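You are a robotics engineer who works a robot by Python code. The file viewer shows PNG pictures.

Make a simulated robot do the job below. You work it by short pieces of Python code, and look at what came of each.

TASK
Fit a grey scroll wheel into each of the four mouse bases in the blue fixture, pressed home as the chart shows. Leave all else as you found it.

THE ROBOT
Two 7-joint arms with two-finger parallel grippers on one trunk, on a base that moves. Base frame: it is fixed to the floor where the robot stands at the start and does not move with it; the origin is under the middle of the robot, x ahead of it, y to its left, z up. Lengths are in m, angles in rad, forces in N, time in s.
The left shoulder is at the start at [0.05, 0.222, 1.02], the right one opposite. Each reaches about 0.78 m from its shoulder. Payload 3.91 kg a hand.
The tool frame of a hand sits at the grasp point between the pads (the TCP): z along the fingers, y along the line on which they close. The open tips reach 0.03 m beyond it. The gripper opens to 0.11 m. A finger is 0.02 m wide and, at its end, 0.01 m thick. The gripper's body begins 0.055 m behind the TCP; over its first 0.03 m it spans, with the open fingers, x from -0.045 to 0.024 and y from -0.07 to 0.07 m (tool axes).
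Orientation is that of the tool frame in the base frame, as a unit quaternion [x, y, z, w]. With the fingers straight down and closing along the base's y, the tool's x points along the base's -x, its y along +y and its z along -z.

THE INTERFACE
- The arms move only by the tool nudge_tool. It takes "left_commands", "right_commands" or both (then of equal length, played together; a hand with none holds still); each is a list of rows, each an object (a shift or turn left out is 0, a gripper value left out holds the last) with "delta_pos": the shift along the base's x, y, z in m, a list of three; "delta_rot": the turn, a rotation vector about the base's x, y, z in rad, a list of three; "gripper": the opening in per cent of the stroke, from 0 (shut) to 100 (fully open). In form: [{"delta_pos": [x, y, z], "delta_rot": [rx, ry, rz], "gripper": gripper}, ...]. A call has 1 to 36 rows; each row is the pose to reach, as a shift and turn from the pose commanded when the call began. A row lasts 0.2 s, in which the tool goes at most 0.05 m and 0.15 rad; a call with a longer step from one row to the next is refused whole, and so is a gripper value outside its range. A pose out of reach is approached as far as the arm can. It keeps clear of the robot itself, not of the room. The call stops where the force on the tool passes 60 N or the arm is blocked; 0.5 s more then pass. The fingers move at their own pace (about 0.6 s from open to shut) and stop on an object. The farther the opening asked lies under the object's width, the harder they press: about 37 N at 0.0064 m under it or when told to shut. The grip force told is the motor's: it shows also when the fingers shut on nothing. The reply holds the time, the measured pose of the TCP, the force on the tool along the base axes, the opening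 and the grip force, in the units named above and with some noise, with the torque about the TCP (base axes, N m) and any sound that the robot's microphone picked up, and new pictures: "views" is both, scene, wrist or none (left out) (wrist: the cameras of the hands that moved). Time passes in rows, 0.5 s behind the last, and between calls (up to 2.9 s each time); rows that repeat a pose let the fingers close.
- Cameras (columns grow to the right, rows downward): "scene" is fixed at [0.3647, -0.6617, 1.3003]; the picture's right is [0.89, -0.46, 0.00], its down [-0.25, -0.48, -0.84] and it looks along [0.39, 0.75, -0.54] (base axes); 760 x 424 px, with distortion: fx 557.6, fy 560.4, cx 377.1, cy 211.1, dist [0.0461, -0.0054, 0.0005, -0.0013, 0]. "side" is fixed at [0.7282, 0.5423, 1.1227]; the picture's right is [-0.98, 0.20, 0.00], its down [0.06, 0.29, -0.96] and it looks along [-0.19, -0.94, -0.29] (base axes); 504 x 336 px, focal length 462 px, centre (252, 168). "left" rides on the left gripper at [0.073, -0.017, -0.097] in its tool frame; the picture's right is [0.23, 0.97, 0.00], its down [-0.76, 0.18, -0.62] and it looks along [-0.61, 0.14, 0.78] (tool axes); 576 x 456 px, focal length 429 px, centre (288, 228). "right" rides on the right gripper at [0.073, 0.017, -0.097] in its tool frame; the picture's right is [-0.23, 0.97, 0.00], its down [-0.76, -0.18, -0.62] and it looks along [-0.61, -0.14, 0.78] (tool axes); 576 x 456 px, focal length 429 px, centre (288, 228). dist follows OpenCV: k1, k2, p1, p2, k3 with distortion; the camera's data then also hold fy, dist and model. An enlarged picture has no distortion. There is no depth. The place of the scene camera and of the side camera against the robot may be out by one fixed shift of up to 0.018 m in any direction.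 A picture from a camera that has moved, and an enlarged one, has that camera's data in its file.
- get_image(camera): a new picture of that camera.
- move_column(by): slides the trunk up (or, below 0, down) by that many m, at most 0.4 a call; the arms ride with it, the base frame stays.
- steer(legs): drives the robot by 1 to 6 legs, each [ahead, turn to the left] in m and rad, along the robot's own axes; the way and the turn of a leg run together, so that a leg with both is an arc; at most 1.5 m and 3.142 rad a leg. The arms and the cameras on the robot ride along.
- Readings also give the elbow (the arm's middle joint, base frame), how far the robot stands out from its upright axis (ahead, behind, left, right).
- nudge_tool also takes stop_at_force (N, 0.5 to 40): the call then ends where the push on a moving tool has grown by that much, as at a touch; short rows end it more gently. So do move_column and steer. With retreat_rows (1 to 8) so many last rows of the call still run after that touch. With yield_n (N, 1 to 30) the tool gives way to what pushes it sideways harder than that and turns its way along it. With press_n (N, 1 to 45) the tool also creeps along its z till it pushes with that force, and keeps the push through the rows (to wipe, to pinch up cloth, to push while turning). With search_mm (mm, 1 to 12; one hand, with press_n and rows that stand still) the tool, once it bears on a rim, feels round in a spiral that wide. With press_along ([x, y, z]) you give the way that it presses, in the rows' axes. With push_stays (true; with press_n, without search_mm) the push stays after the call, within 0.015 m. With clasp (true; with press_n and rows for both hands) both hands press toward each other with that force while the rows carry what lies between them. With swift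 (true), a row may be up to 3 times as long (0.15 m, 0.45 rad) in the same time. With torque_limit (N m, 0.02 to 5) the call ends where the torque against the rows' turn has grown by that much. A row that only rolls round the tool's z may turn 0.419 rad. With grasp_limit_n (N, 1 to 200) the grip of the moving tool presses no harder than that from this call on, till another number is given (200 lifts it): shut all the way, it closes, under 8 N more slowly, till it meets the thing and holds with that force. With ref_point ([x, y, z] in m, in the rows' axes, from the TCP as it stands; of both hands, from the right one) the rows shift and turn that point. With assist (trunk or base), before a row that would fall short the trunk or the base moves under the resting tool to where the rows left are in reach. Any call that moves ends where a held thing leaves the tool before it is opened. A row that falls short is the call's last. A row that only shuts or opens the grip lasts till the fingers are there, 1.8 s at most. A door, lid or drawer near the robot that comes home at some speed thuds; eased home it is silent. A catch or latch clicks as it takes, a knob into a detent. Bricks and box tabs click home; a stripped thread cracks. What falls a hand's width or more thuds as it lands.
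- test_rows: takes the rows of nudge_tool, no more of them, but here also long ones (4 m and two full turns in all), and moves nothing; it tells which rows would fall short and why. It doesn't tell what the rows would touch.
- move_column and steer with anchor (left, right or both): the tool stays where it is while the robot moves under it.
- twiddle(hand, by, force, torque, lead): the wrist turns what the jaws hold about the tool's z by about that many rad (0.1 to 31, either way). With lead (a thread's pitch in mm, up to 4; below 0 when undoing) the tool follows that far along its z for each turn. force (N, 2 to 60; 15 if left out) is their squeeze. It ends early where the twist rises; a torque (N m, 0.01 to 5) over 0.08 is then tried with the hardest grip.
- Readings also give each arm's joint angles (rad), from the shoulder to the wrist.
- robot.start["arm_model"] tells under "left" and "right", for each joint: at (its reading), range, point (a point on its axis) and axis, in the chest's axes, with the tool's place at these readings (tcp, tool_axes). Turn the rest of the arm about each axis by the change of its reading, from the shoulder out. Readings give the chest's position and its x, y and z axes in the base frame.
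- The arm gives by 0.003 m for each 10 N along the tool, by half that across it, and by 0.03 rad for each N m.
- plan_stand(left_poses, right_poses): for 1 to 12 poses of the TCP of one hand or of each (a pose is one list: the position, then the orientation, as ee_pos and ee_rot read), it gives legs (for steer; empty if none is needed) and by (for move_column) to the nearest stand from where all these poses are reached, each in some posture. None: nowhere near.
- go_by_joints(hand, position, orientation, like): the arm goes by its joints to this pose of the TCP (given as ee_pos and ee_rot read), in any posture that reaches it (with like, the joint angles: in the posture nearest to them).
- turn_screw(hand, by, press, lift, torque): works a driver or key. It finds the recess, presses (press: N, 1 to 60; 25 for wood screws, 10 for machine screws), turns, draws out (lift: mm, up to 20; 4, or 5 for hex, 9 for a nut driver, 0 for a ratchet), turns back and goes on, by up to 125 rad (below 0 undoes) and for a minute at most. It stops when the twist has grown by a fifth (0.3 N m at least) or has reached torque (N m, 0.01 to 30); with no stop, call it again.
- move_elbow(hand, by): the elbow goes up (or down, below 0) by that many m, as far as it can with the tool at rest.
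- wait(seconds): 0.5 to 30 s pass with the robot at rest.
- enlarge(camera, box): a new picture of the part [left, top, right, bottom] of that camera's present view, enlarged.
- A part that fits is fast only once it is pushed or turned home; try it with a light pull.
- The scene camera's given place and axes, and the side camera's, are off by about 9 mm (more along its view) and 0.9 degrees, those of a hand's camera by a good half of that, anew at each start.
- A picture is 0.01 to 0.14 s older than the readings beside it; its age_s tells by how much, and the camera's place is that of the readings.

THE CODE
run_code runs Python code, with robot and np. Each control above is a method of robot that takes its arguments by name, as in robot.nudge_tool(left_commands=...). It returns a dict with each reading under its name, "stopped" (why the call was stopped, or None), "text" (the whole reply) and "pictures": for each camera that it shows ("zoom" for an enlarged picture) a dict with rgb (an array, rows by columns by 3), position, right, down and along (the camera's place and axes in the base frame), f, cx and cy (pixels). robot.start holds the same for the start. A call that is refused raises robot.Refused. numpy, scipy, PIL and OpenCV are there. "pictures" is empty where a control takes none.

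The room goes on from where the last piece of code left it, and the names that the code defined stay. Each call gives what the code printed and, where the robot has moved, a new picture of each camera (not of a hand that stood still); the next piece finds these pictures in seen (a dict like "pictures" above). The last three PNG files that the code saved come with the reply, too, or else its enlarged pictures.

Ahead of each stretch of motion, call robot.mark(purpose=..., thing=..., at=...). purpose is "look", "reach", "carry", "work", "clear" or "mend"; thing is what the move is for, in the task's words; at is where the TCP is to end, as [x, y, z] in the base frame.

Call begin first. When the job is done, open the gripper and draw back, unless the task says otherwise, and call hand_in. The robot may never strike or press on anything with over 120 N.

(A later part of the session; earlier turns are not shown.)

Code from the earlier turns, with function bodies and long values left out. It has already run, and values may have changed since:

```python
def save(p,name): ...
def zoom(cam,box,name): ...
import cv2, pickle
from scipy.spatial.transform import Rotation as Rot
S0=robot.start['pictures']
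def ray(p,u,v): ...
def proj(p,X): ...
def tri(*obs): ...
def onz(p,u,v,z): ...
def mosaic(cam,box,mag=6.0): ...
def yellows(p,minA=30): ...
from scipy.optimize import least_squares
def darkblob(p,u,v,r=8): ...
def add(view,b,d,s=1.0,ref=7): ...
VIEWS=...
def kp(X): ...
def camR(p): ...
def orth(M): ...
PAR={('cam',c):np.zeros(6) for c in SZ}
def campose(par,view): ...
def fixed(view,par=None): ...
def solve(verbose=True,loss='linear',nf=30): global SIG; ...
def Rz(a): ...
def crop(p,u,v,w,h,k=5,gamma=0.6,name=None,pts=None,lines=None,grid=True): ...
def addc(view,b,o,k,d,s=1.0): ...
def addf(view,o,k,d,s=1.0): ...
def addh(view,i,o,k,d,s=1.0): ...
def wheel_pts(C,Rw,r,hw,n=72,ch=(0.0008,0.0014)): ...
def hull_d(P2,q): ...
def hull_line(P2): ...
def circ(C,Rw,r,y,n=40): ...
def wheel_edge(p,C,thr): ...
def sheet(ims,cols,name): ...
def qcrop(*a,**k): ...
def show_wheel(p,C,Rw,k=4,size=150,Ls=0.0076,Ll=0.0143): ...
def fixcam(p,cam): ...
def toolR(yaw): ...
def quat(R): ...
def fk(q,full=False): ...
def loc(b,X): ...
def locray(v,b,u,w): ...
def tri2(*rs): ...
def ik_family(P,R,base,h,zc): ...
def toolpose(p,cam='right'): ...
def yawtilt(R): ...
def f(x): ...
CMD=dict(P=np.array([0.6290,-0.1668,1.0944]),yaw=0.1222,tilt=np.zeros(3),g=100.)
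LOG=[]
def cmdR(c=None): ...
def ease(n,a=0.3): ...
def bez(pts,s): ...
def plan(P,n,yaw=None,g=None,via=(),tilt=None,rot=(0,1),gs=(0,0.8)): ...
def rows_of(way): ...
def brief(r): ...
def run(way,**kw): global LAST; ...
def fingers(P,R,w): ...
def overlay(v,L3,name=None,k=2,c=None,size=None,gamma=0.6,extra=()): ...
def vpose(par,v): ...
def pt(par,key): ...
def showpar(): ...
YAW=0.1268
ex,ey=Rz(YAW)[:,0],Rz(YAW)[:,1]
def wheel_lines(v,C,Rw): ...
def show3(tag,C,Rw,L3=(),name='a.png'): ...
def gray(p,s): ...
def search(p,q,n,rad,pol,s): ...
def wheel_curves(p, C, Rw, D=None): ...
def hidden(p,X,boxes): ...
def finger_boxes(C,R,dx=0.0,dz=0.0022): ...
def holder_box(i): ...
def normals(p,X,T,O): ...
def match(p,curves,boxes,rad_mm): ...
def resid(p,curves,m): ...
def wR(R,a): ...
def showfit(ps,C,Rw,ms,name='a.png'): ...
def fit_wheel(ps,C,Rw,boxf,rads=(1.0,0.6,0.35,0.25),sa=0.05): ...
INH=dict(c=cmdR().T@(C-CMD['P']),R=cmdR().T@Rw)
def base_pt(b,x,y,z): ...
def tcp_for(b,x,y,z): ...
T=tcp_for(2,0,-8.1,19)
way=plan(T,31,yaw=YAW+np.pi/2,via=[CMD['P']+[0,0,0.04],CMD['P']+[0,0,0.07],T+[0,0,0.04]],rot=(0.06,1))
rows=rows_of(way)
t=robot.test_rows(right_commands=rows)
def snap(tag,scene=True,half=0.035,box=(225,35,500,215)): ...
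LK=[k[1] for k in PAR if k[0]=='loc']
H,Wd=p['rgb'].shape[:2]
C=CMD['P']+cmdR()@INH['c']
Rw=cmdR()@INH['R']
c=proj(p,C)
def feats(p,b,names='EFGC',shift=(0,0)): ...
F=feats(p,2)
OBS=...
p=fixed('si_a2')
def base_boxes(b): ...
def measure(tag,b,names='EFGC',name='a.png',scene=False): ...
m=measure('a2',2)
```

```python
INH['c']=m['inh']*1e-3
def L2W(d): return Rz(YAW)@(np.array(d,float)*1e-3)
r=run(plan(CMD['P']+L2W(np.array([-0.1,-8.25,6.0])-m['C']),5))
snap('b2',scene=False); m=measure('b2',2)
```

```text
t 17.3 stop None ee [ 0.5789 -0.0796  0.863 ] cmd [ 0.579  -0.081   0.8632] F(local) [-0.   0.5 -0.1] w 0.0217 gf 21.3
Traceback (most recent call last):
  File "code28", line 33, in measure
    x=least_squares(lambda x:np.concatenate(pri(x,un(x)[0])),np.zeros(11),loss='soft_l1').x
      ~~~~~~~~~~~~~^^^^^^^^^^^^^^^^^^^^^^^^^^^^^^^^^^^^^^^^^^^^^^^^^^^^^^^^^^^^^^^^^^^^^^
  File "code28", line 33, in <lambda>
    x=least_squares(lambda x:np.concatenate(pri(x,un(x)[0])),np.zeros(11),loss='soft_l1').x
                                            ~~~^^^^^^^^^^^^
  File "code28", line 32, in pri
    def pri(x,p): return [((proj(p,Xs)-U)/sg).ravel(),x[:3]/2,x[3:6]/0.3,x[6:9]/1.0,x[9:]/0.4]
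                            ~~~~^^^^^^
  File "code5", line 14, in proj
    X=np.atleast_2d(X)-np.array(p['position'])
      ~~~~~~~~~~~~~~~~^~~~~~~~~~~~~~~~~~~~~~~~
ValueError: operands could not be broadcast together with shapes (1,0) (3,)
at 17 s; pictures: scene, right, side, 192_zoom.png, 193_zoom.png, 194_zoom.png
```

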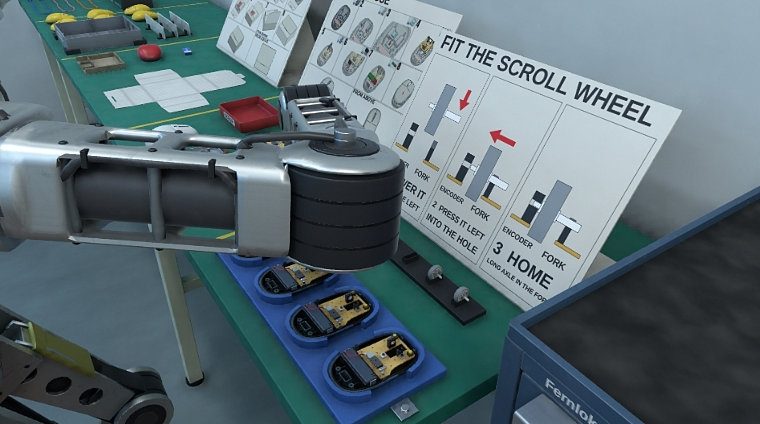

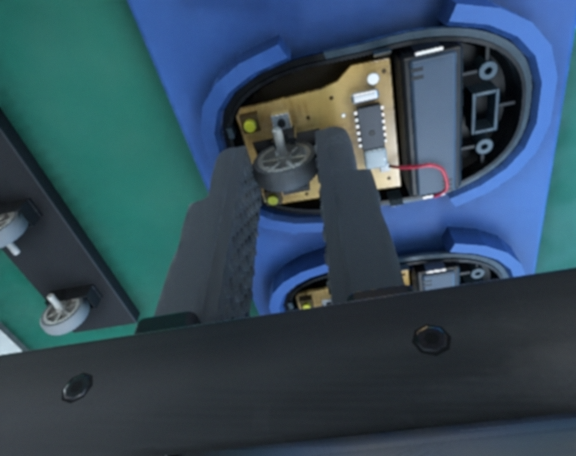

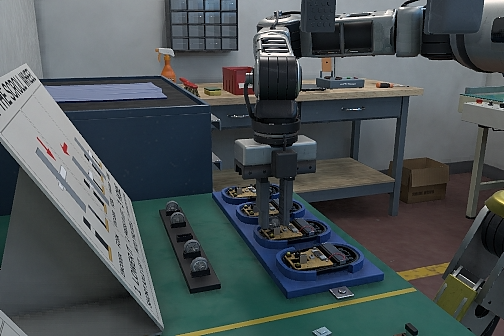

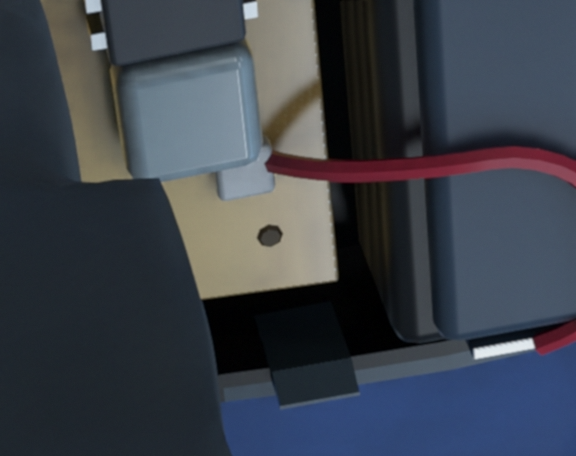

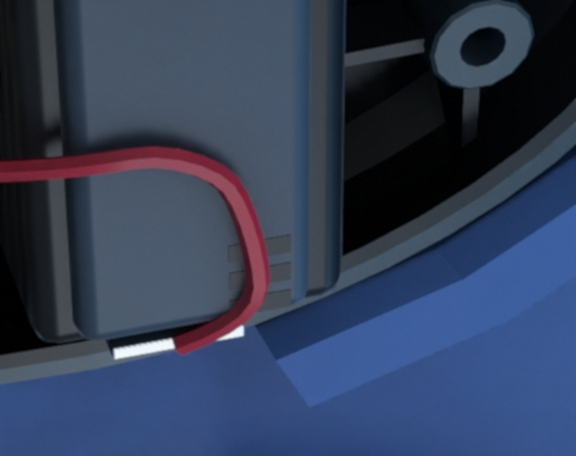

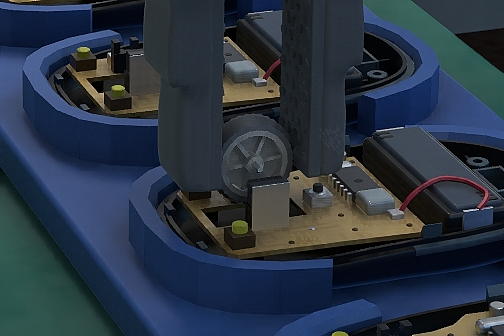

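```python
def find_shift(p,b,names,R=60):
    g=np.log(p['rgb'][...,0].astype(np.float32)+12); d=cv2.GaussianBlur(g,(0,0),14)-cv2.GaussianBlur(g,(0,0),7); d=np.pad(d,200); acc=0
    for k in names:
        u,v=np.round(proj(p,pt(PAR,(b,k)))).astype(int)+200; acc=acc+np.clip(d[v-R:v+R+1,u-R:u+R+1],-0.05,0.5)
    j=np.unravel_index(acc.argmax(),acc.shape); return np.array([j[1]-R,j[0]-R],float)
def measure(tag,b,names='EFGC',name='a.png',scene=False):
    v='r_'+tag; V=VIEWS[v]; par=dict(PAR); par[('view',v)]=np.zeros(6); gray(V['p'],1.5)
    p=fixed(v,par); sh=find_shift(p,b,names)
    F=feats(p,b,names,sh); Xs=np.array([pt(PAR,(b,k)) for k in F]); U=np.array(list(F.values())); sg=np.array([1 if len(k)==1 else 2 for k in F])[:,None]
    fx=[fixed('si_'+tag)]+([fixed('sc_'+tag)] if scene else [])
    def un(x):
        par[('view',v)]=np.r_[x[:3]*1e-3,x[3:6]*0.01]; P,R=vpose(par,v)
        return fixed(v,par),P+R@(INH['c']+x[6:9]*1e-3),wR(R@INH['R'],x[9:]*0.1),P,R
    def pri(x,p): return [((proj(p,Xs)-U)/sg).ravel(),x[:3]/2,x[3:6]/0.3,x[6:9]/1.0,x[9:]/0.4]
    x=least_squares(lambda x:np.concatenate(pri(x,un(x)[0])),np.zeros(11),loss='soft_l1').x
    for rad in (1.0,0.6,0.35,0.25):
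        p,C,Rw,P,R=un(x); bx=finger_boxes(C,R)+base_boxes(b)
        ms=[match(q,wheel_curves(q,C,Rw),bx,rad) for j,q in enumerate([p]+fx)]
        def f(d):
            p,C,Rw,P,R=un(x+d); return np.concatenate(pri(x+d,p)+[resid(q,wheel_curves(q,C,Rw),m) for q,m in zip([p]+fx,ms)])
        s=least_squares(f,np.zeros(11),loss='cauchy',f_scale=1.5); x=x+s.x
    p,C,Rw,P,R=un(x); showfit([p]+fx,C,Rw,ms,name)
    out=dict(C=loc(b,C)*1000,short=loc(b,C+Rw[:,1]*0.0075)*1000,long=loc(b,C-Rw[:,1]*0.0136)*1000,tips=loc(b,P+R[:,2]*0.03)*1000,dP=Rz(YAW).T@x[:3],dR=Rz(YAW).T@x[3:6]*10,inh=INH['c']*1000+x[6:9],ax=Rz(YAW).T@Rw[:,1])
    print(tag,sh,list(F),'res',np.abs(proj(p,Xs)-U).max().round(1),np.median(np.abs(s.fun)).round(2)); print({k:a.round(3 if k=='ax' else 2).tolist() for k,a in out.items()}); return out
m=measure('b2',2)
snap('b2x',scene=False); m=measure('b2x',2)
```

```text
b2 [12. -8.] ['E', 'F', 'G', 'C', 'bL', 'bR'] res 1.0 0.23
{'C': [0.72, -8.16, 6.54], 'short': [0.75, -0.66, 6.56], 'long': [0.67, -21.76, 6.48], 'tips': [0.55, -7.38, 4.28], 'dP': [0.72, 0.07, 0.56], 'dR': [-0.86, -2.01, -2.41], 'inh': [0.78, -0.17, 27.75], 'ax': [0.003, 1.0, 0.004]}
b2x [12. -8.] ['E', 'F', 'G', 'C', 'bL', 'bR'] res 1.0 0.2
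{'C': [0.72, -8.16, 6.53], 'short': [0.74, -0.66, 6.57], 'long': [0.67, -21.76, 6.48], 'tips': [0.55, -7.38, 4.28], 'dP': [0.72, 0.07, 0.56], 'dR': [-0.79, -2.06, -2.43], 'inh': [0.78, -0.17, 27.74], 'ax': [0.003, 1.0, 0.004]}
at 17 s; pictures: a.png
```

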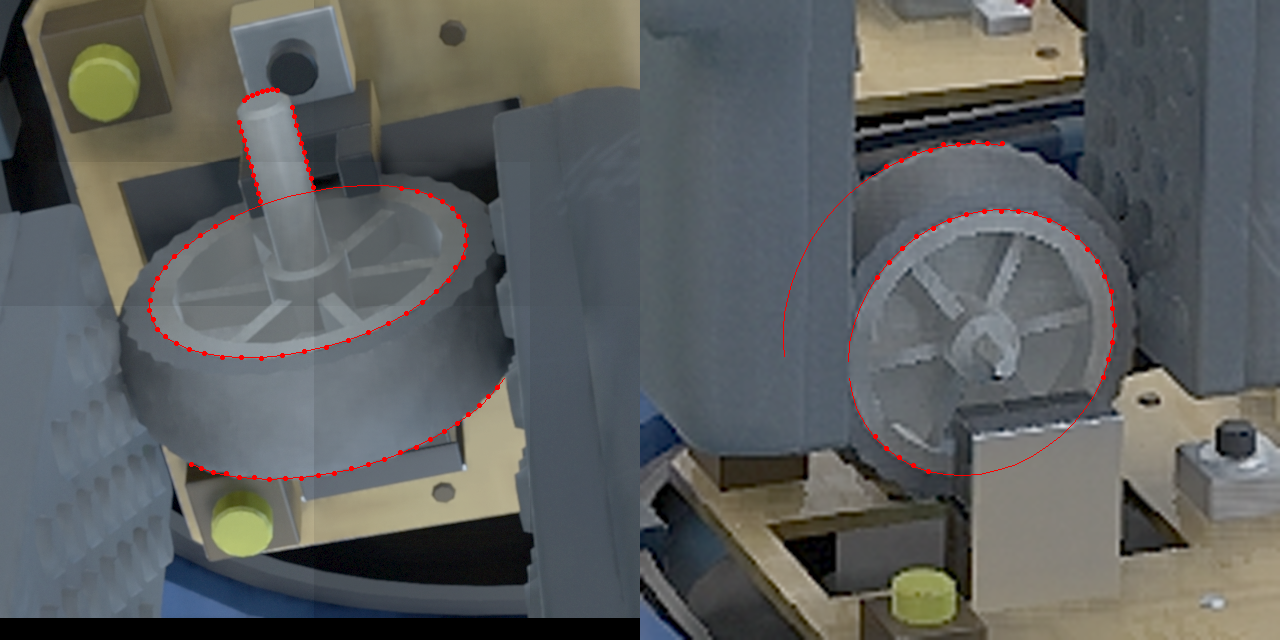

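```python
r=run(plan(CMD['P']+L2W(np.array([-0.1,-8.25,4.1])-m['C']),3))
snap('c2',scene=False); m=measure('c2',2); print(r['right_joint angles'],LOG[-2][1]['right_joint angles'],LOG[-3][1]['right_joint angles'])
```

```text
t 18.1 stop None ee [ 0.5772 -0.0815  0.8614] cmd [ 0.5782 -0.0812  0.8607] F(local) [ 0.8 -0.   0.1] w 0.0217 gf 21.3
c2 [  2. -13.] ['E', 'F', 'G', 'C', 'bL', 'bR'] res 0.8 0.18
{'C': [-0.64, -8.3, 5.04], 'short': [-0.62, -0.8, 5.08], 'long': [-0.67, -21.9, 4.98], 'tips': [-0.79, -7.47, 2.7], 'dP': [0.21, 0.05, 1.42], 'dR': [-0.22, -1.52, -2.12], 'inh': [0.83, -0.16, 27.66], 'ax': [0.002, 1.0, 0.005]}
[1.504, 0.721, -1.723, 1.957, 1.447, -1.408, -0.323] [1.508, 0.719, -1.721, 1.951, 1.452, -1.41, -0.326] [1.534, 0.724, -1.709, 1.963, 1.478, -1.431, -0.326]
at 18 s; pictures: scene, side, a.png
```

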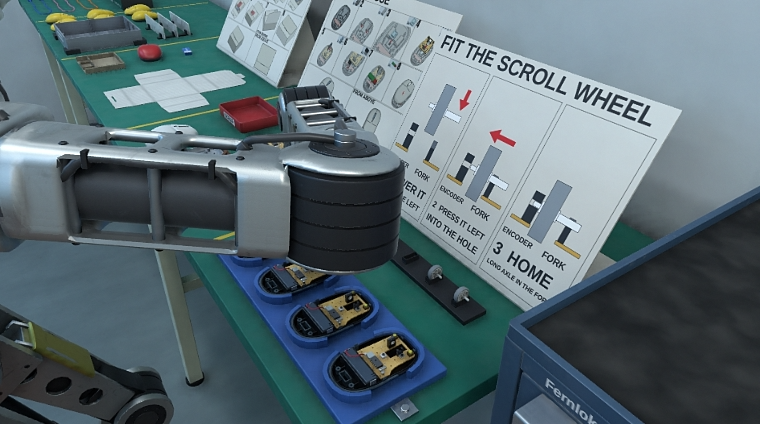

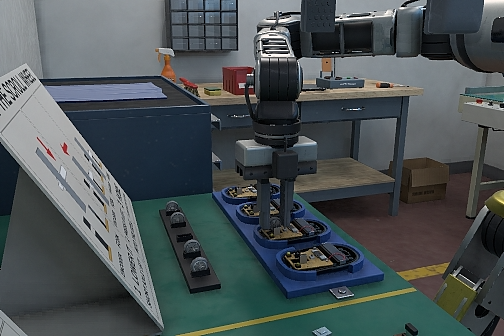

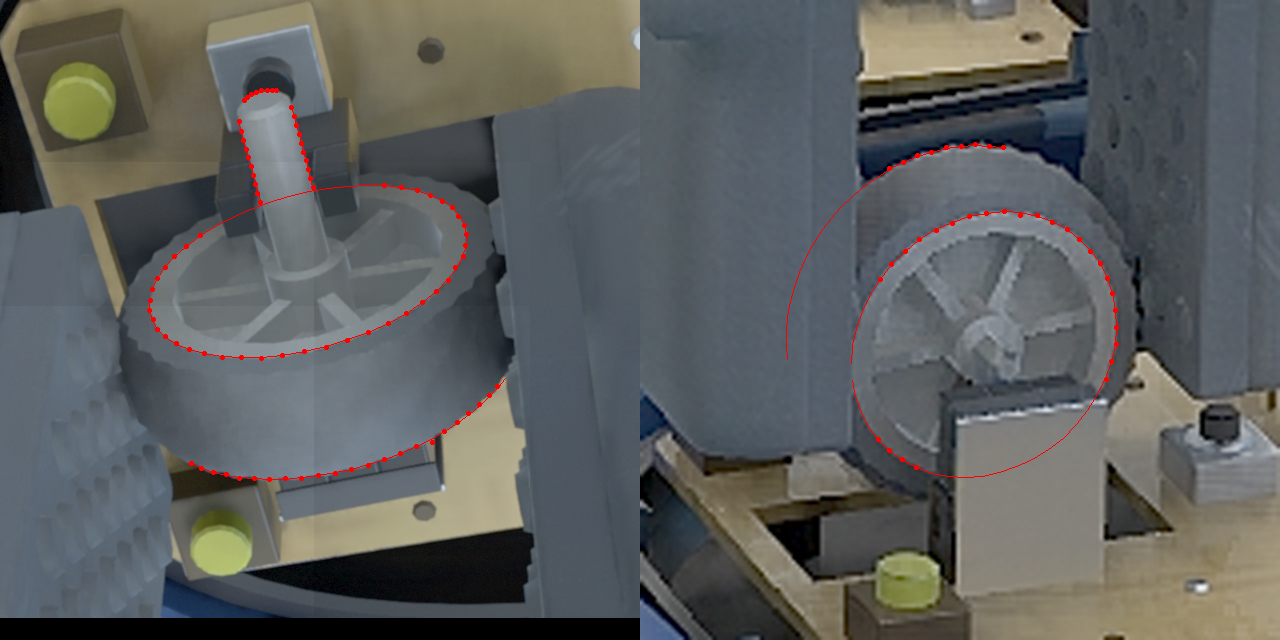

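```python
way=plan(CMD['P']+L2W([0.48,0.05,-4.6]),4)
r=run(way,stop_at_force=5); print(r['text'])
snap('d2',scene=False); m=measure('d2',2)
for c,l in LOG: print(c['P'],l['right_ee_pos'],l['chest position'],l['right_elbow'],l['trunk travel left (down, up)'])
```

```text
STOPPED: commanded pose unknown
t 19.5 stop stopped in row 4 (right hand): the force on the tool changed by as much as was asked; the commanded pose now lies on the row's line, as far along as the tool got ee [ 0.5776 -0.0791  0.8608] cmd [ 0.5782 -0.0812  0.8607] F(local) [ 0.5 -1.1  1.2] w 0.0217 gf 21.6
clock: 19.5
left_ee_pos: [0.6328, 0.3135, 1.147]
left_ee_rot: [-0.061, 0.998, 0.001, 0.0]
left_ft_force: [0.2, 0.0, 0.5]
left_wrist_torque: [0.02, 0.04, 0.02]
left_gripper_width: 0.1102
left_gripper_force: 0.0
left_joint angles: [1.943, 0.658, -1.429, 1.251, -1.389, 2.009, -2.484]
left_elbow: [0.402, 0.4304, 1.2129]
right_ee_pos: [0.5776, -0.0791, 0.8608]
right_ee_rot: [0.75, -0.662, 0.001, -0.002]
right_ft_force: [0.6, -1.0, 1.2]
right_wrist_torque: [-0.03, 0.01, -0.03]
right_gripper_width: 0.0217
right_gripper_force: 21.6
right_joint angles: [1.501, 0.717, -1.723, 1.955, 1.442, -1.407, -0.321]
right_elbow: [0.5053, -0.3548, 1.1002]
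right joints allow a turn about the tool's z of: [3.316, -2.618]
trunk travel left (down, up): [-0.361, 0.121]
robot x, y, heading: [0.1682, 0.0105, 0.12]
stands out: [0.545, 0.293, 0.454, 0.465]
chest position: [0.1684, 0.0108, 1.1196]
chest axes: [[0.9927, 0.121, 0.0002], [-0.121, 0.9927, 0.0], [-0.0001, 0.0, 1.0]]
stopped in row 4 (right hand): the force on the tool changed by as much as was asked; the commanded pose now lies on the row's line, as far along as the tool got
d2 [ -3. -11.] ['E', 'F', 'G', 'C', 'bL', 'bR'] res 1.0 0.23
{'C': [-0.94, -7.46, 3.12], 'short': [-0.92, 0.04, 3.16], 'long': [-0.99, -21.06, 3.04], 'tips': [-1.1, -6.63, 0.79], 'dP': [-0.09, 0.88, -0.49], 'dR': [-0.12, -1.18, -3.51], 'inh': [0.82, -0.16, 27.67], 'ax': [0.003, 1.0, 0.006]}
[ 0.7133 -0.1089  0.8686] [0.7122, -0.1085, 0.8678] [0.1685, 0.0108, 1.1192] [0.5185, -0.3179, 1.0997] [-0.361, 0.121]
[ 0.7134 -0.1103  0.8498] [0.7145, -0.1107, 0.8504] [0.1685, 0.0108, 1.1192] [0.5168, -0.3161, 1.0889] [-0.361, 0.121]
[ 0.5791 -0.081   0.8764] [0.5791, -0.0812, 0.8769] [0.1685, 0.0108, 1.1196] [0.5019, -0.3582, 1.1088] [-0.361, 0.121]
[ 0.579  -0.081   0.8632] [0.5789, -0.0796, 0.863] [0.1685, 0.0108, 1.1196] [0.5009, -0.355, 1.1024] [-0.361, 0.121]
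[ 0.5782 -0.0812  0.8607] [0.5772, -0.0815, 0.8614] [0.1685, 0.0108, 1.1196] [0.5, -0.3549, 1.101] [-0.361, 0.121]
[ 0.5782 -0.0812  0.8607] [0.5776, -0.0791, 0.8608] [0.1684, 0.0108, 1.1196] [0.5053, -0.3548, 1.1002] [-0.361, 0.121]
at 20 s; pictures: scene, side, a.png
```

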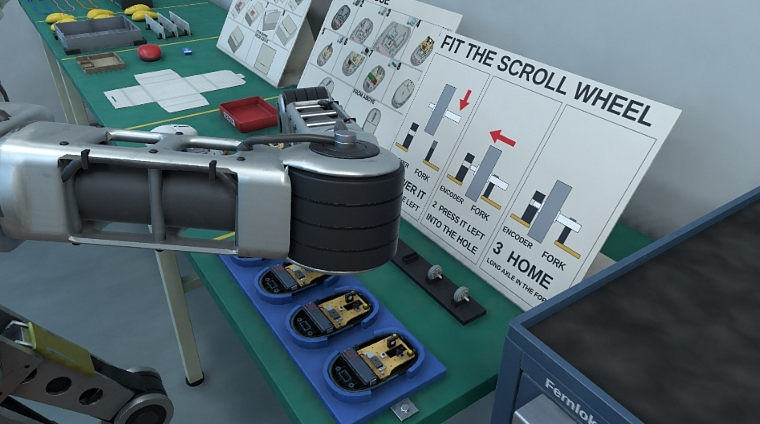

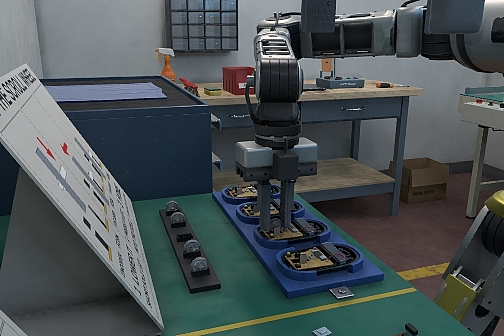

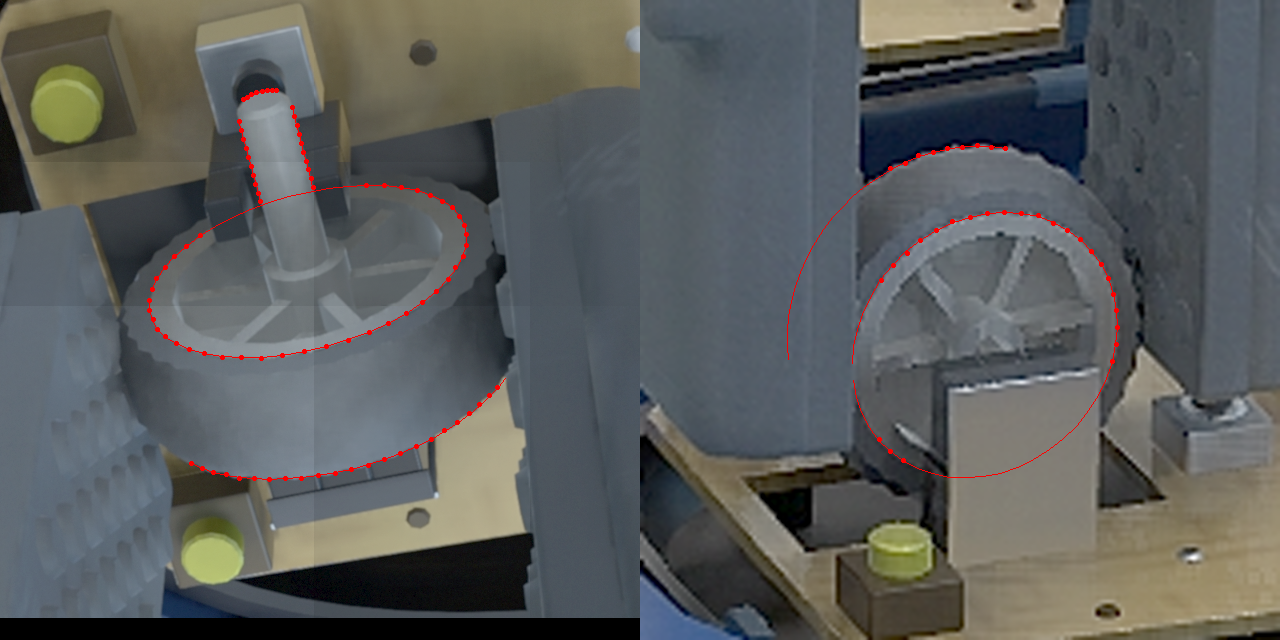

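```python
def resync(m): CMD['P']=CMD['P']+L2W(m['dP'])
def steps(ds,g=None): return [dict(P=CMD['P']+L2W(d),yaw=CMD['yaw'],tilt=CMD['tilt'],g=g) for d in ds]
resync(m)
r=run(steps([(0.5,-0.2,0),(0.85,-0.4,-0.5),(0.85,-0.4,-1.5),(0.85,-0.4,-2.5),(0.85,-0.4,-2.9)]),stop_at_force=6)
snap('e2',scene=False); m=measure('e2',2); print(r['right_elbow'])
```

```text
t 20.7 stop None ee [ 0.5781 -0.0808  0.8566] cmd [ 0.5789 -0.0806  0.8574] F(local) [-0.7 -0.2 -0.6] w 0.0217 gf 21.7
e2 [2. 4.] ['E', 'F', 'G', 'C', 'bL'] res 1.5 0.2
{'C': [-0.01, -8.21, 0.22], 'short': [0.03, -0.71, 0.24], 'long': [-0.09, -21.81, 0.18], 'tips': [-0.19, -7.46, -1.98], 'dP': [0.06, -0.41, 0.14], 'dR': [-0.75, -1.27, -4.54], 'inh': [0.74, -0.18, 27.81], 'ax': [0.005, 1.0, 0.003]}
[0.5013, -0.3536, 1.0972]
at 21 s; pictures: scene, side, a.png
```

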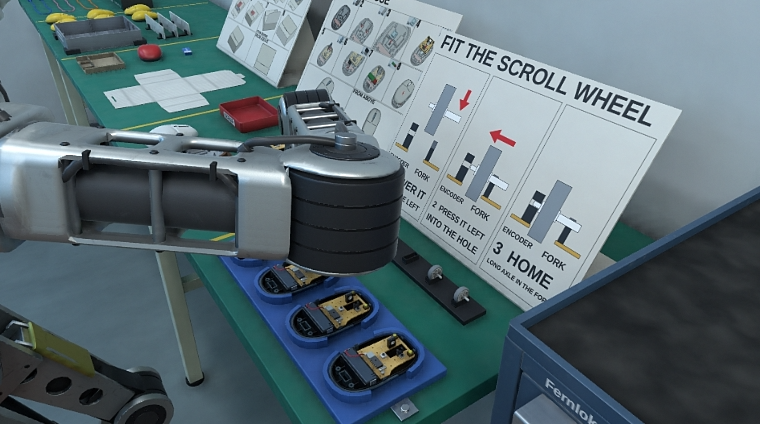

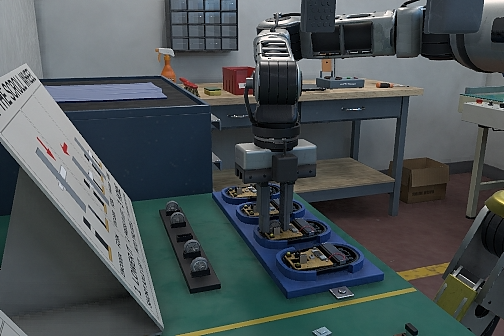

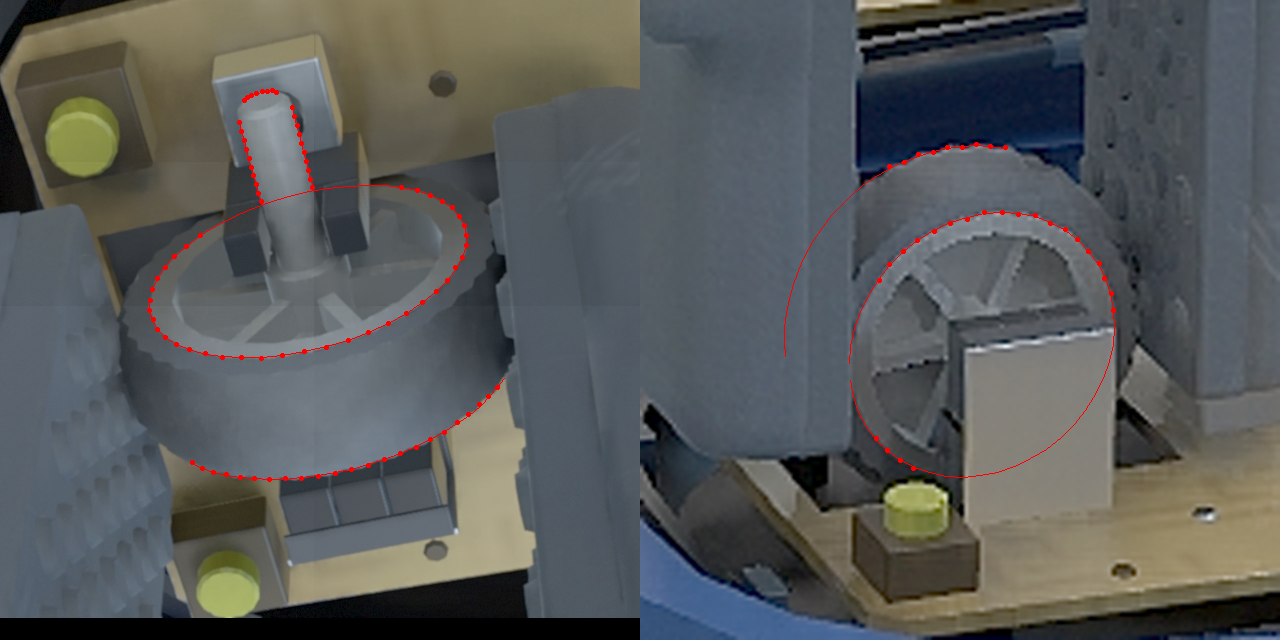

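```python
robot.mark(purpose='work',thing='grey scroll wheel',at=[float(a) for a in CMD['P']+L2W([0,4,0])])
r=run(steps([(0,0.7,0),(-0.05,1.6,-0.05),(-0.05,2.6,-0.05),(-0.05,3.5,-0.05),(-0.05,4.3,-0.05),(-0.05,5.0,-0.05),(-0.05,5.6,-0.05),(-0.05,6.0,-0.05)]),stop_at_force=12)
def extra(r): print([l for l in r['text'].split('\n') if not l.startswith(('left_','right_ee','right_g','right j','right_j','trunk','robot x','stands','chest','clock'))])
extra(r)
snap('f2',scene=False); m=measure('f2',2)
```

```text
t 22.5 stop None ee [ 0.5777 -0.0782  0.8564] cmd [ 0.5781 -0.0746  0.8573] F(local) [ 1.  -5.   2.7] w 0.0217 gf 21.9
['right_ft_force: [1.6, -4.8, 2.7]', 'right_wrist_torque: [-0.1, -0.02, 0.01]', 'right_elbow: [0.5046, -0.3502, 1.099]']
f2 [ 8. 57.] ['E', 'F', 'G', 'C'] res 4.0 0.27
{'C': [-0.27, -5.09, 0.27], 'short': [-0.26, 2.41, 0.32], 'long': [-0.29, -18.69, 0.2], 'tips': [-0.44, -4.3, -2.0], 'dP': [-0.12, -3.3, 0.16], 'dR': [0.91, -0.61, -2.19], 'inh': [0.79, -0.17, 27.73], 'ax': [0.001, 1.0, 0.006]}
at 23 s; pictures: scene, right, side, a.png
```

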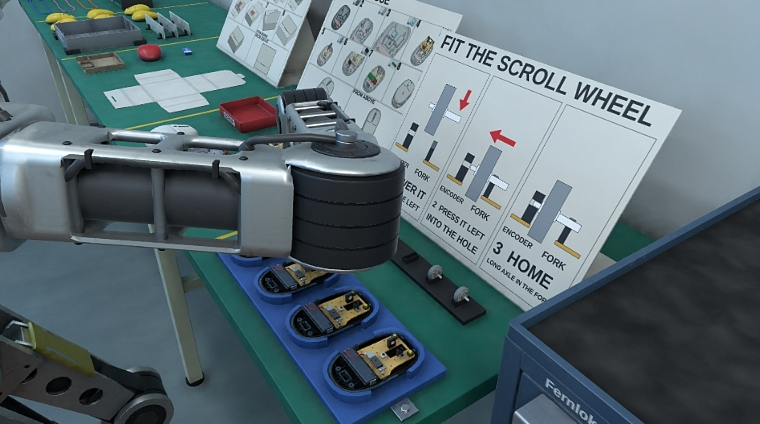

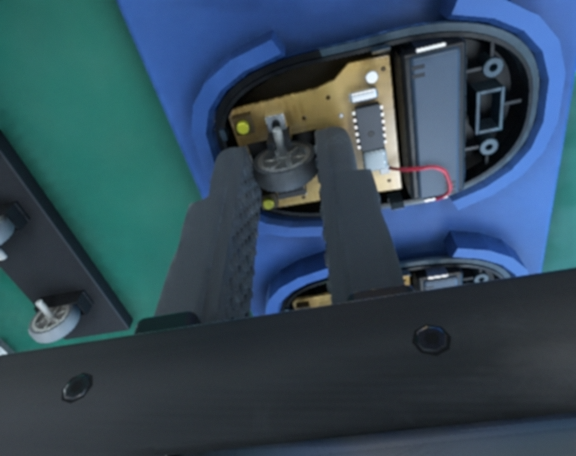

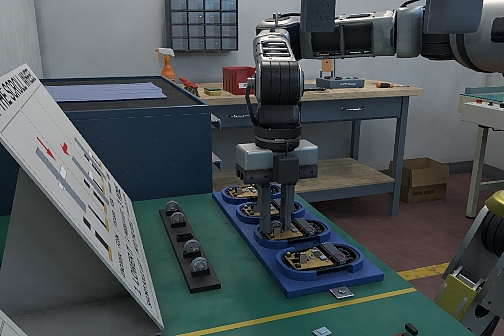

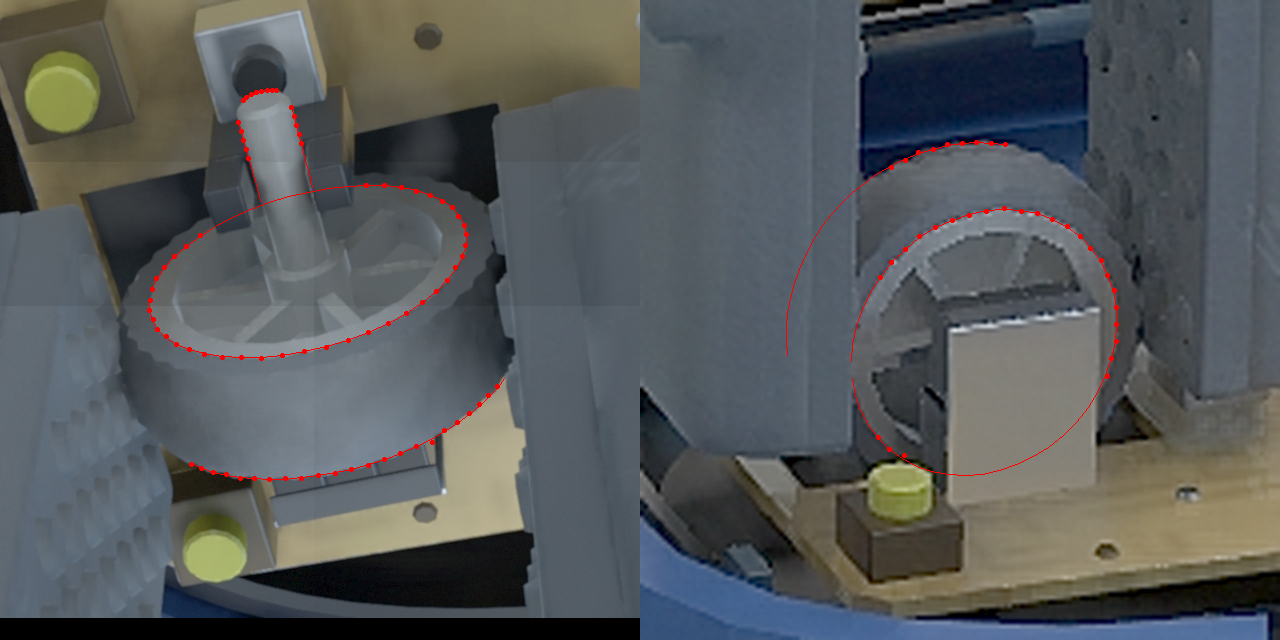

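```python
def base_shift(tag,b):
    p=fixed('si_'+tag); out={}
    for k in 'AB':
        q=proj(p,pt(PAR,(b,k))); out[k]=(np.array(darkblob(p,*q,5))-q).round(2)
    print('side marks px',out)
def snapm(tag,b,y,**k):
    snap(tag,scene=False); VIEWS['r_'+tag]['P']=tcp_for(b,-0.1,y,0.2); base_shift(tag,b); m=measure(tag,b,**k)
    m['lag']=Rz(YAW).T@(VIEWS['r_'+tag]['P']-CMD['P'])*1000+m['dP']; print('actual-cmd',m['lag'].round(2)); return m
base_shift('e2',2); m=snapm('f2x',2,-5.1)
r=run(steps([(0,0,0)]*6),press_n=14,press_along=[float(a) for a in ey]); extra(r)
m=snapm('g2',2,-4.5)
```

```text
side marks px {'A': array([ 0.23, -0.21]), 'B': array([-0.11, -0.03])}
side marks px {'A': array([ 0.82, -0.11]), 'B': array([0.75, 0.  ])}
f2x [-2.  0.] ['E', 'F', 'G', 'C', 'bL'] res 2.1 0.26
{'C': [-0.28, -5.22, 0.19], 'short': [-0.25, 2.28, 0.25], 'long': [-0.35, -18.82, 0.09], 'tips': [-0.4, -4.35, -2.24], 'dP': [-0.24, -0.13, -0.08], 'dR': [1.56, -3.37, -7.37], 'inh': [0.87, -0.13, 27.57], 'ax': [0.005, 1.0, 0.008]}
actual-cmd [-0.17 -3.36 -0.08]
t 23.9 stop None ee [ 0.5763 -0.0766  0.8577] cmd [ 0.5781 -0.0746  0.8573] F(local) [ -1.  -13.1   4.5] w 0.0217 gf 22.1
['right_ft_force: [0.7, -13.1, 4.5]', 'right_mean force: [1.51, -11.23, 4.52]', 'right_wrist_torque: [-0.36, -0.01, 0.05]', 'right_elbow: [0.5045, -0.3468, 1.0977]']
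side marks px {'A': array([ 1.07, -0.23]), 'B': array([ 1.08, -0.27])}
g2 [-2.  4.] ['E', 'F', 'G', 'C', 'bL'] res 9.0 0.29
{'C': [-0.38, -4.71, 0.48], 'short': [-0.34, 2.79, 0.49], 'long': [-0.45, -18.31, 0.45], 'tips': [-0.51, -3.93, -1.77], 'dP': [-0.65, -0.21, 0.38], 'dR': [-1.77, -13.43, -5.94], 'inh': [0.78, -0.16, 27.75], 'ax': [0.004, 1.0, 0.002]}
actual-cmd [-0.58 -2.85  0.39]
at 24 s; pictures: scene, side, a.png
```

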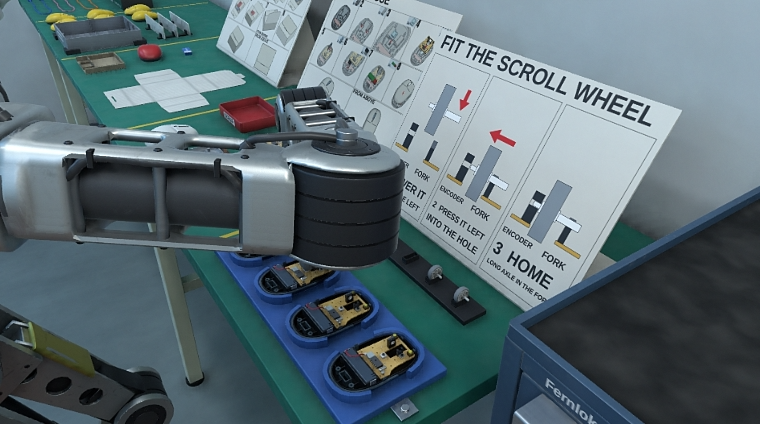

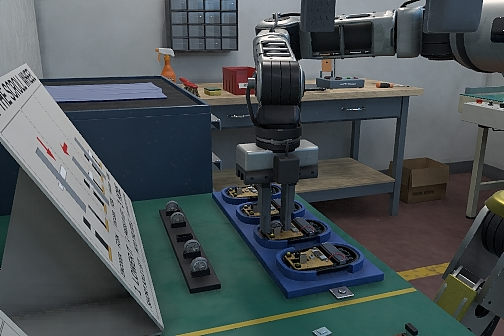

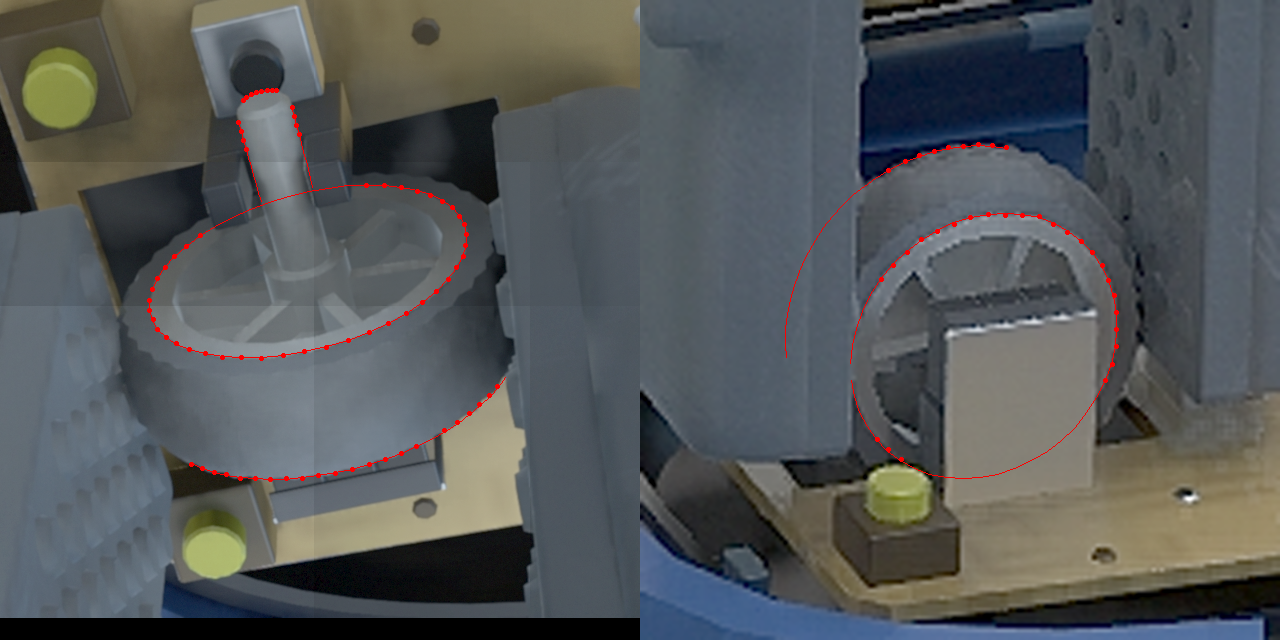

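```python
def rel(tag,b,names='EFGCA'):
    # wheel against the board from the hand camera alone, board free
    v='r_'+tag; par=dict(PAR); par[('view',v)]=np.zeros(6); gray(VIEWS[v]['p'],1.5); p=fixed(v,par); P,R=vpose(par,v)
    C,Rw,ms,med,a=fit_wheel([p],P+R@INH['c'],R@INH['R'],lambda C:finger_boxes(C,R)+base_boxes(b))
    o=p['position']; d=(C-o); C=o+d*((P+R@INH['c']-o)@R[:,2])/(d@R[:,2])
    F=feats(p,b,names,find_shift(p,b,names)); Xs=np.array([pt(PAR,(b,k)) for k in F]); U=np.array(list(F.values())); B=PAR[('base',b)][:3]
    tf=lambda x,X:(X-B)@Rot.from_rotvec(x[3:]*0.01).as_matrix().T+B+x[:3]*1e-3
    s=least_squares(lambda x:np.r_[(proj(p,tf(x,Xs))-U).ravel(),x[3:]/2],np.zeros(6),loss='soft_l1'); x=s.x
    Rb=Rot.from_rotvec(x[3:]*0.01).as_matrix(); inv=lambda X:loc(b,Rb.T@(X-B-x[:3]*1e-3)+B)*1000
    c,oc=inv(C),inv(o); c2=oc+(c-oc)*(0.15-oc[2])/(c[2]-oc[2])
    print(tag,list(F),'res',np.abs(s.fun[:-3]).max().round(1),'C',c.round(2),'at hole height',c2.round(2),'rot',(Rz(YAW).T@x[3:]*10).round(1),'inh',(R.T@(C-P)*1000).round(2),a.round(3)); return c2
for t in ('e2','f2x','g2'): rel(t,2)
def snapm(tag,b,y,**k):
    snap(tag,scene=False,box=(225,50,515,225)); VIEWS['r_'+tag]['P']=tcp_for(b,-0.1,y,0.2); base_shift(tag,b); m=measure(tag,b,**k)
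    m['lag']=Rz(YAW).T@(VIEWS['r_'+tag]['P']-CMD['P'])*1000+m['dP']; print('actual-cmd',m['lag'].round(2)); m['rel']=rel(tag,b); return m
m=snapm('g2x',2,-4.6)
overlay('r_g2x',[],'b.png',1); overlay('si_g2x',[],'c.png',3);
```

```text
e2 ['E', 'F', 'G', 'C', 'A', 'bL'] res 2.5 C [-0.1  -8.3   0.46] at hole height [-0.05 -8.12  0.15] rot [-6.7  8.   4.7] inh [ 0.85 -0.16 27.65] [ 0.    -0.001]
f2x ['E', 'F', 'G', 'C', 'A', 'bL'] res 1.1 C [-0.19 -5.37  0.29] at hole height [-0.17 -5.29  0.15] rot [-8.5  5.6 10. ] inh [ 0.84 -0.18 27.65] [ 0.003 -0.   ]
g2 ['E', 'F', 'G', 'C', 'A', 'bL'] res 1.2 C [-0.2  -5.09  0.27] at hole height [-0.18 -5.02  0.15] rot [-11.9   4.4  13.1] inh [ 0.84 -0.17 27.65] [ 0.003 -0.   ]
side marks px {'A': array([ 1.07, -0.23]), 'B': array([ 1.09, -0.27])}
g2x [-3.  2.] ['E', 'F', 'G', 'C', 'bL', 'bR'] res 8.8 0.26
{'C': [-0.33, -4.62, 0.51], 'short': [-0.28, 2.88, 0.54], 'long': [-0.41, -18.22, 0.46], 'tips': [-0.44, -3.79, -1.83], 'dP': [-0.48, 0.04, 0.32], 'dR': [-1.9, -10.07, -7.53], 'inh': [0.83, -0.14, 27.66], 'ax': [0.006, 1.0, 0.004]}
actual-cmd [-0.41 -2.7   0.33]
g2x ['E', 'F', 'G', 'C', 'A', 'bL', 'bR'] res 0.9 C [-0.2  -5.06  0.22] at hole height [-0.19 -5.02  0.15] rot [-11.2   3.8  13.3] inh [ 0.84 -0.17 27.65] [ 0.004 -0.   ]
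at 24 s; pictures: a.png, b.png, c.png
```

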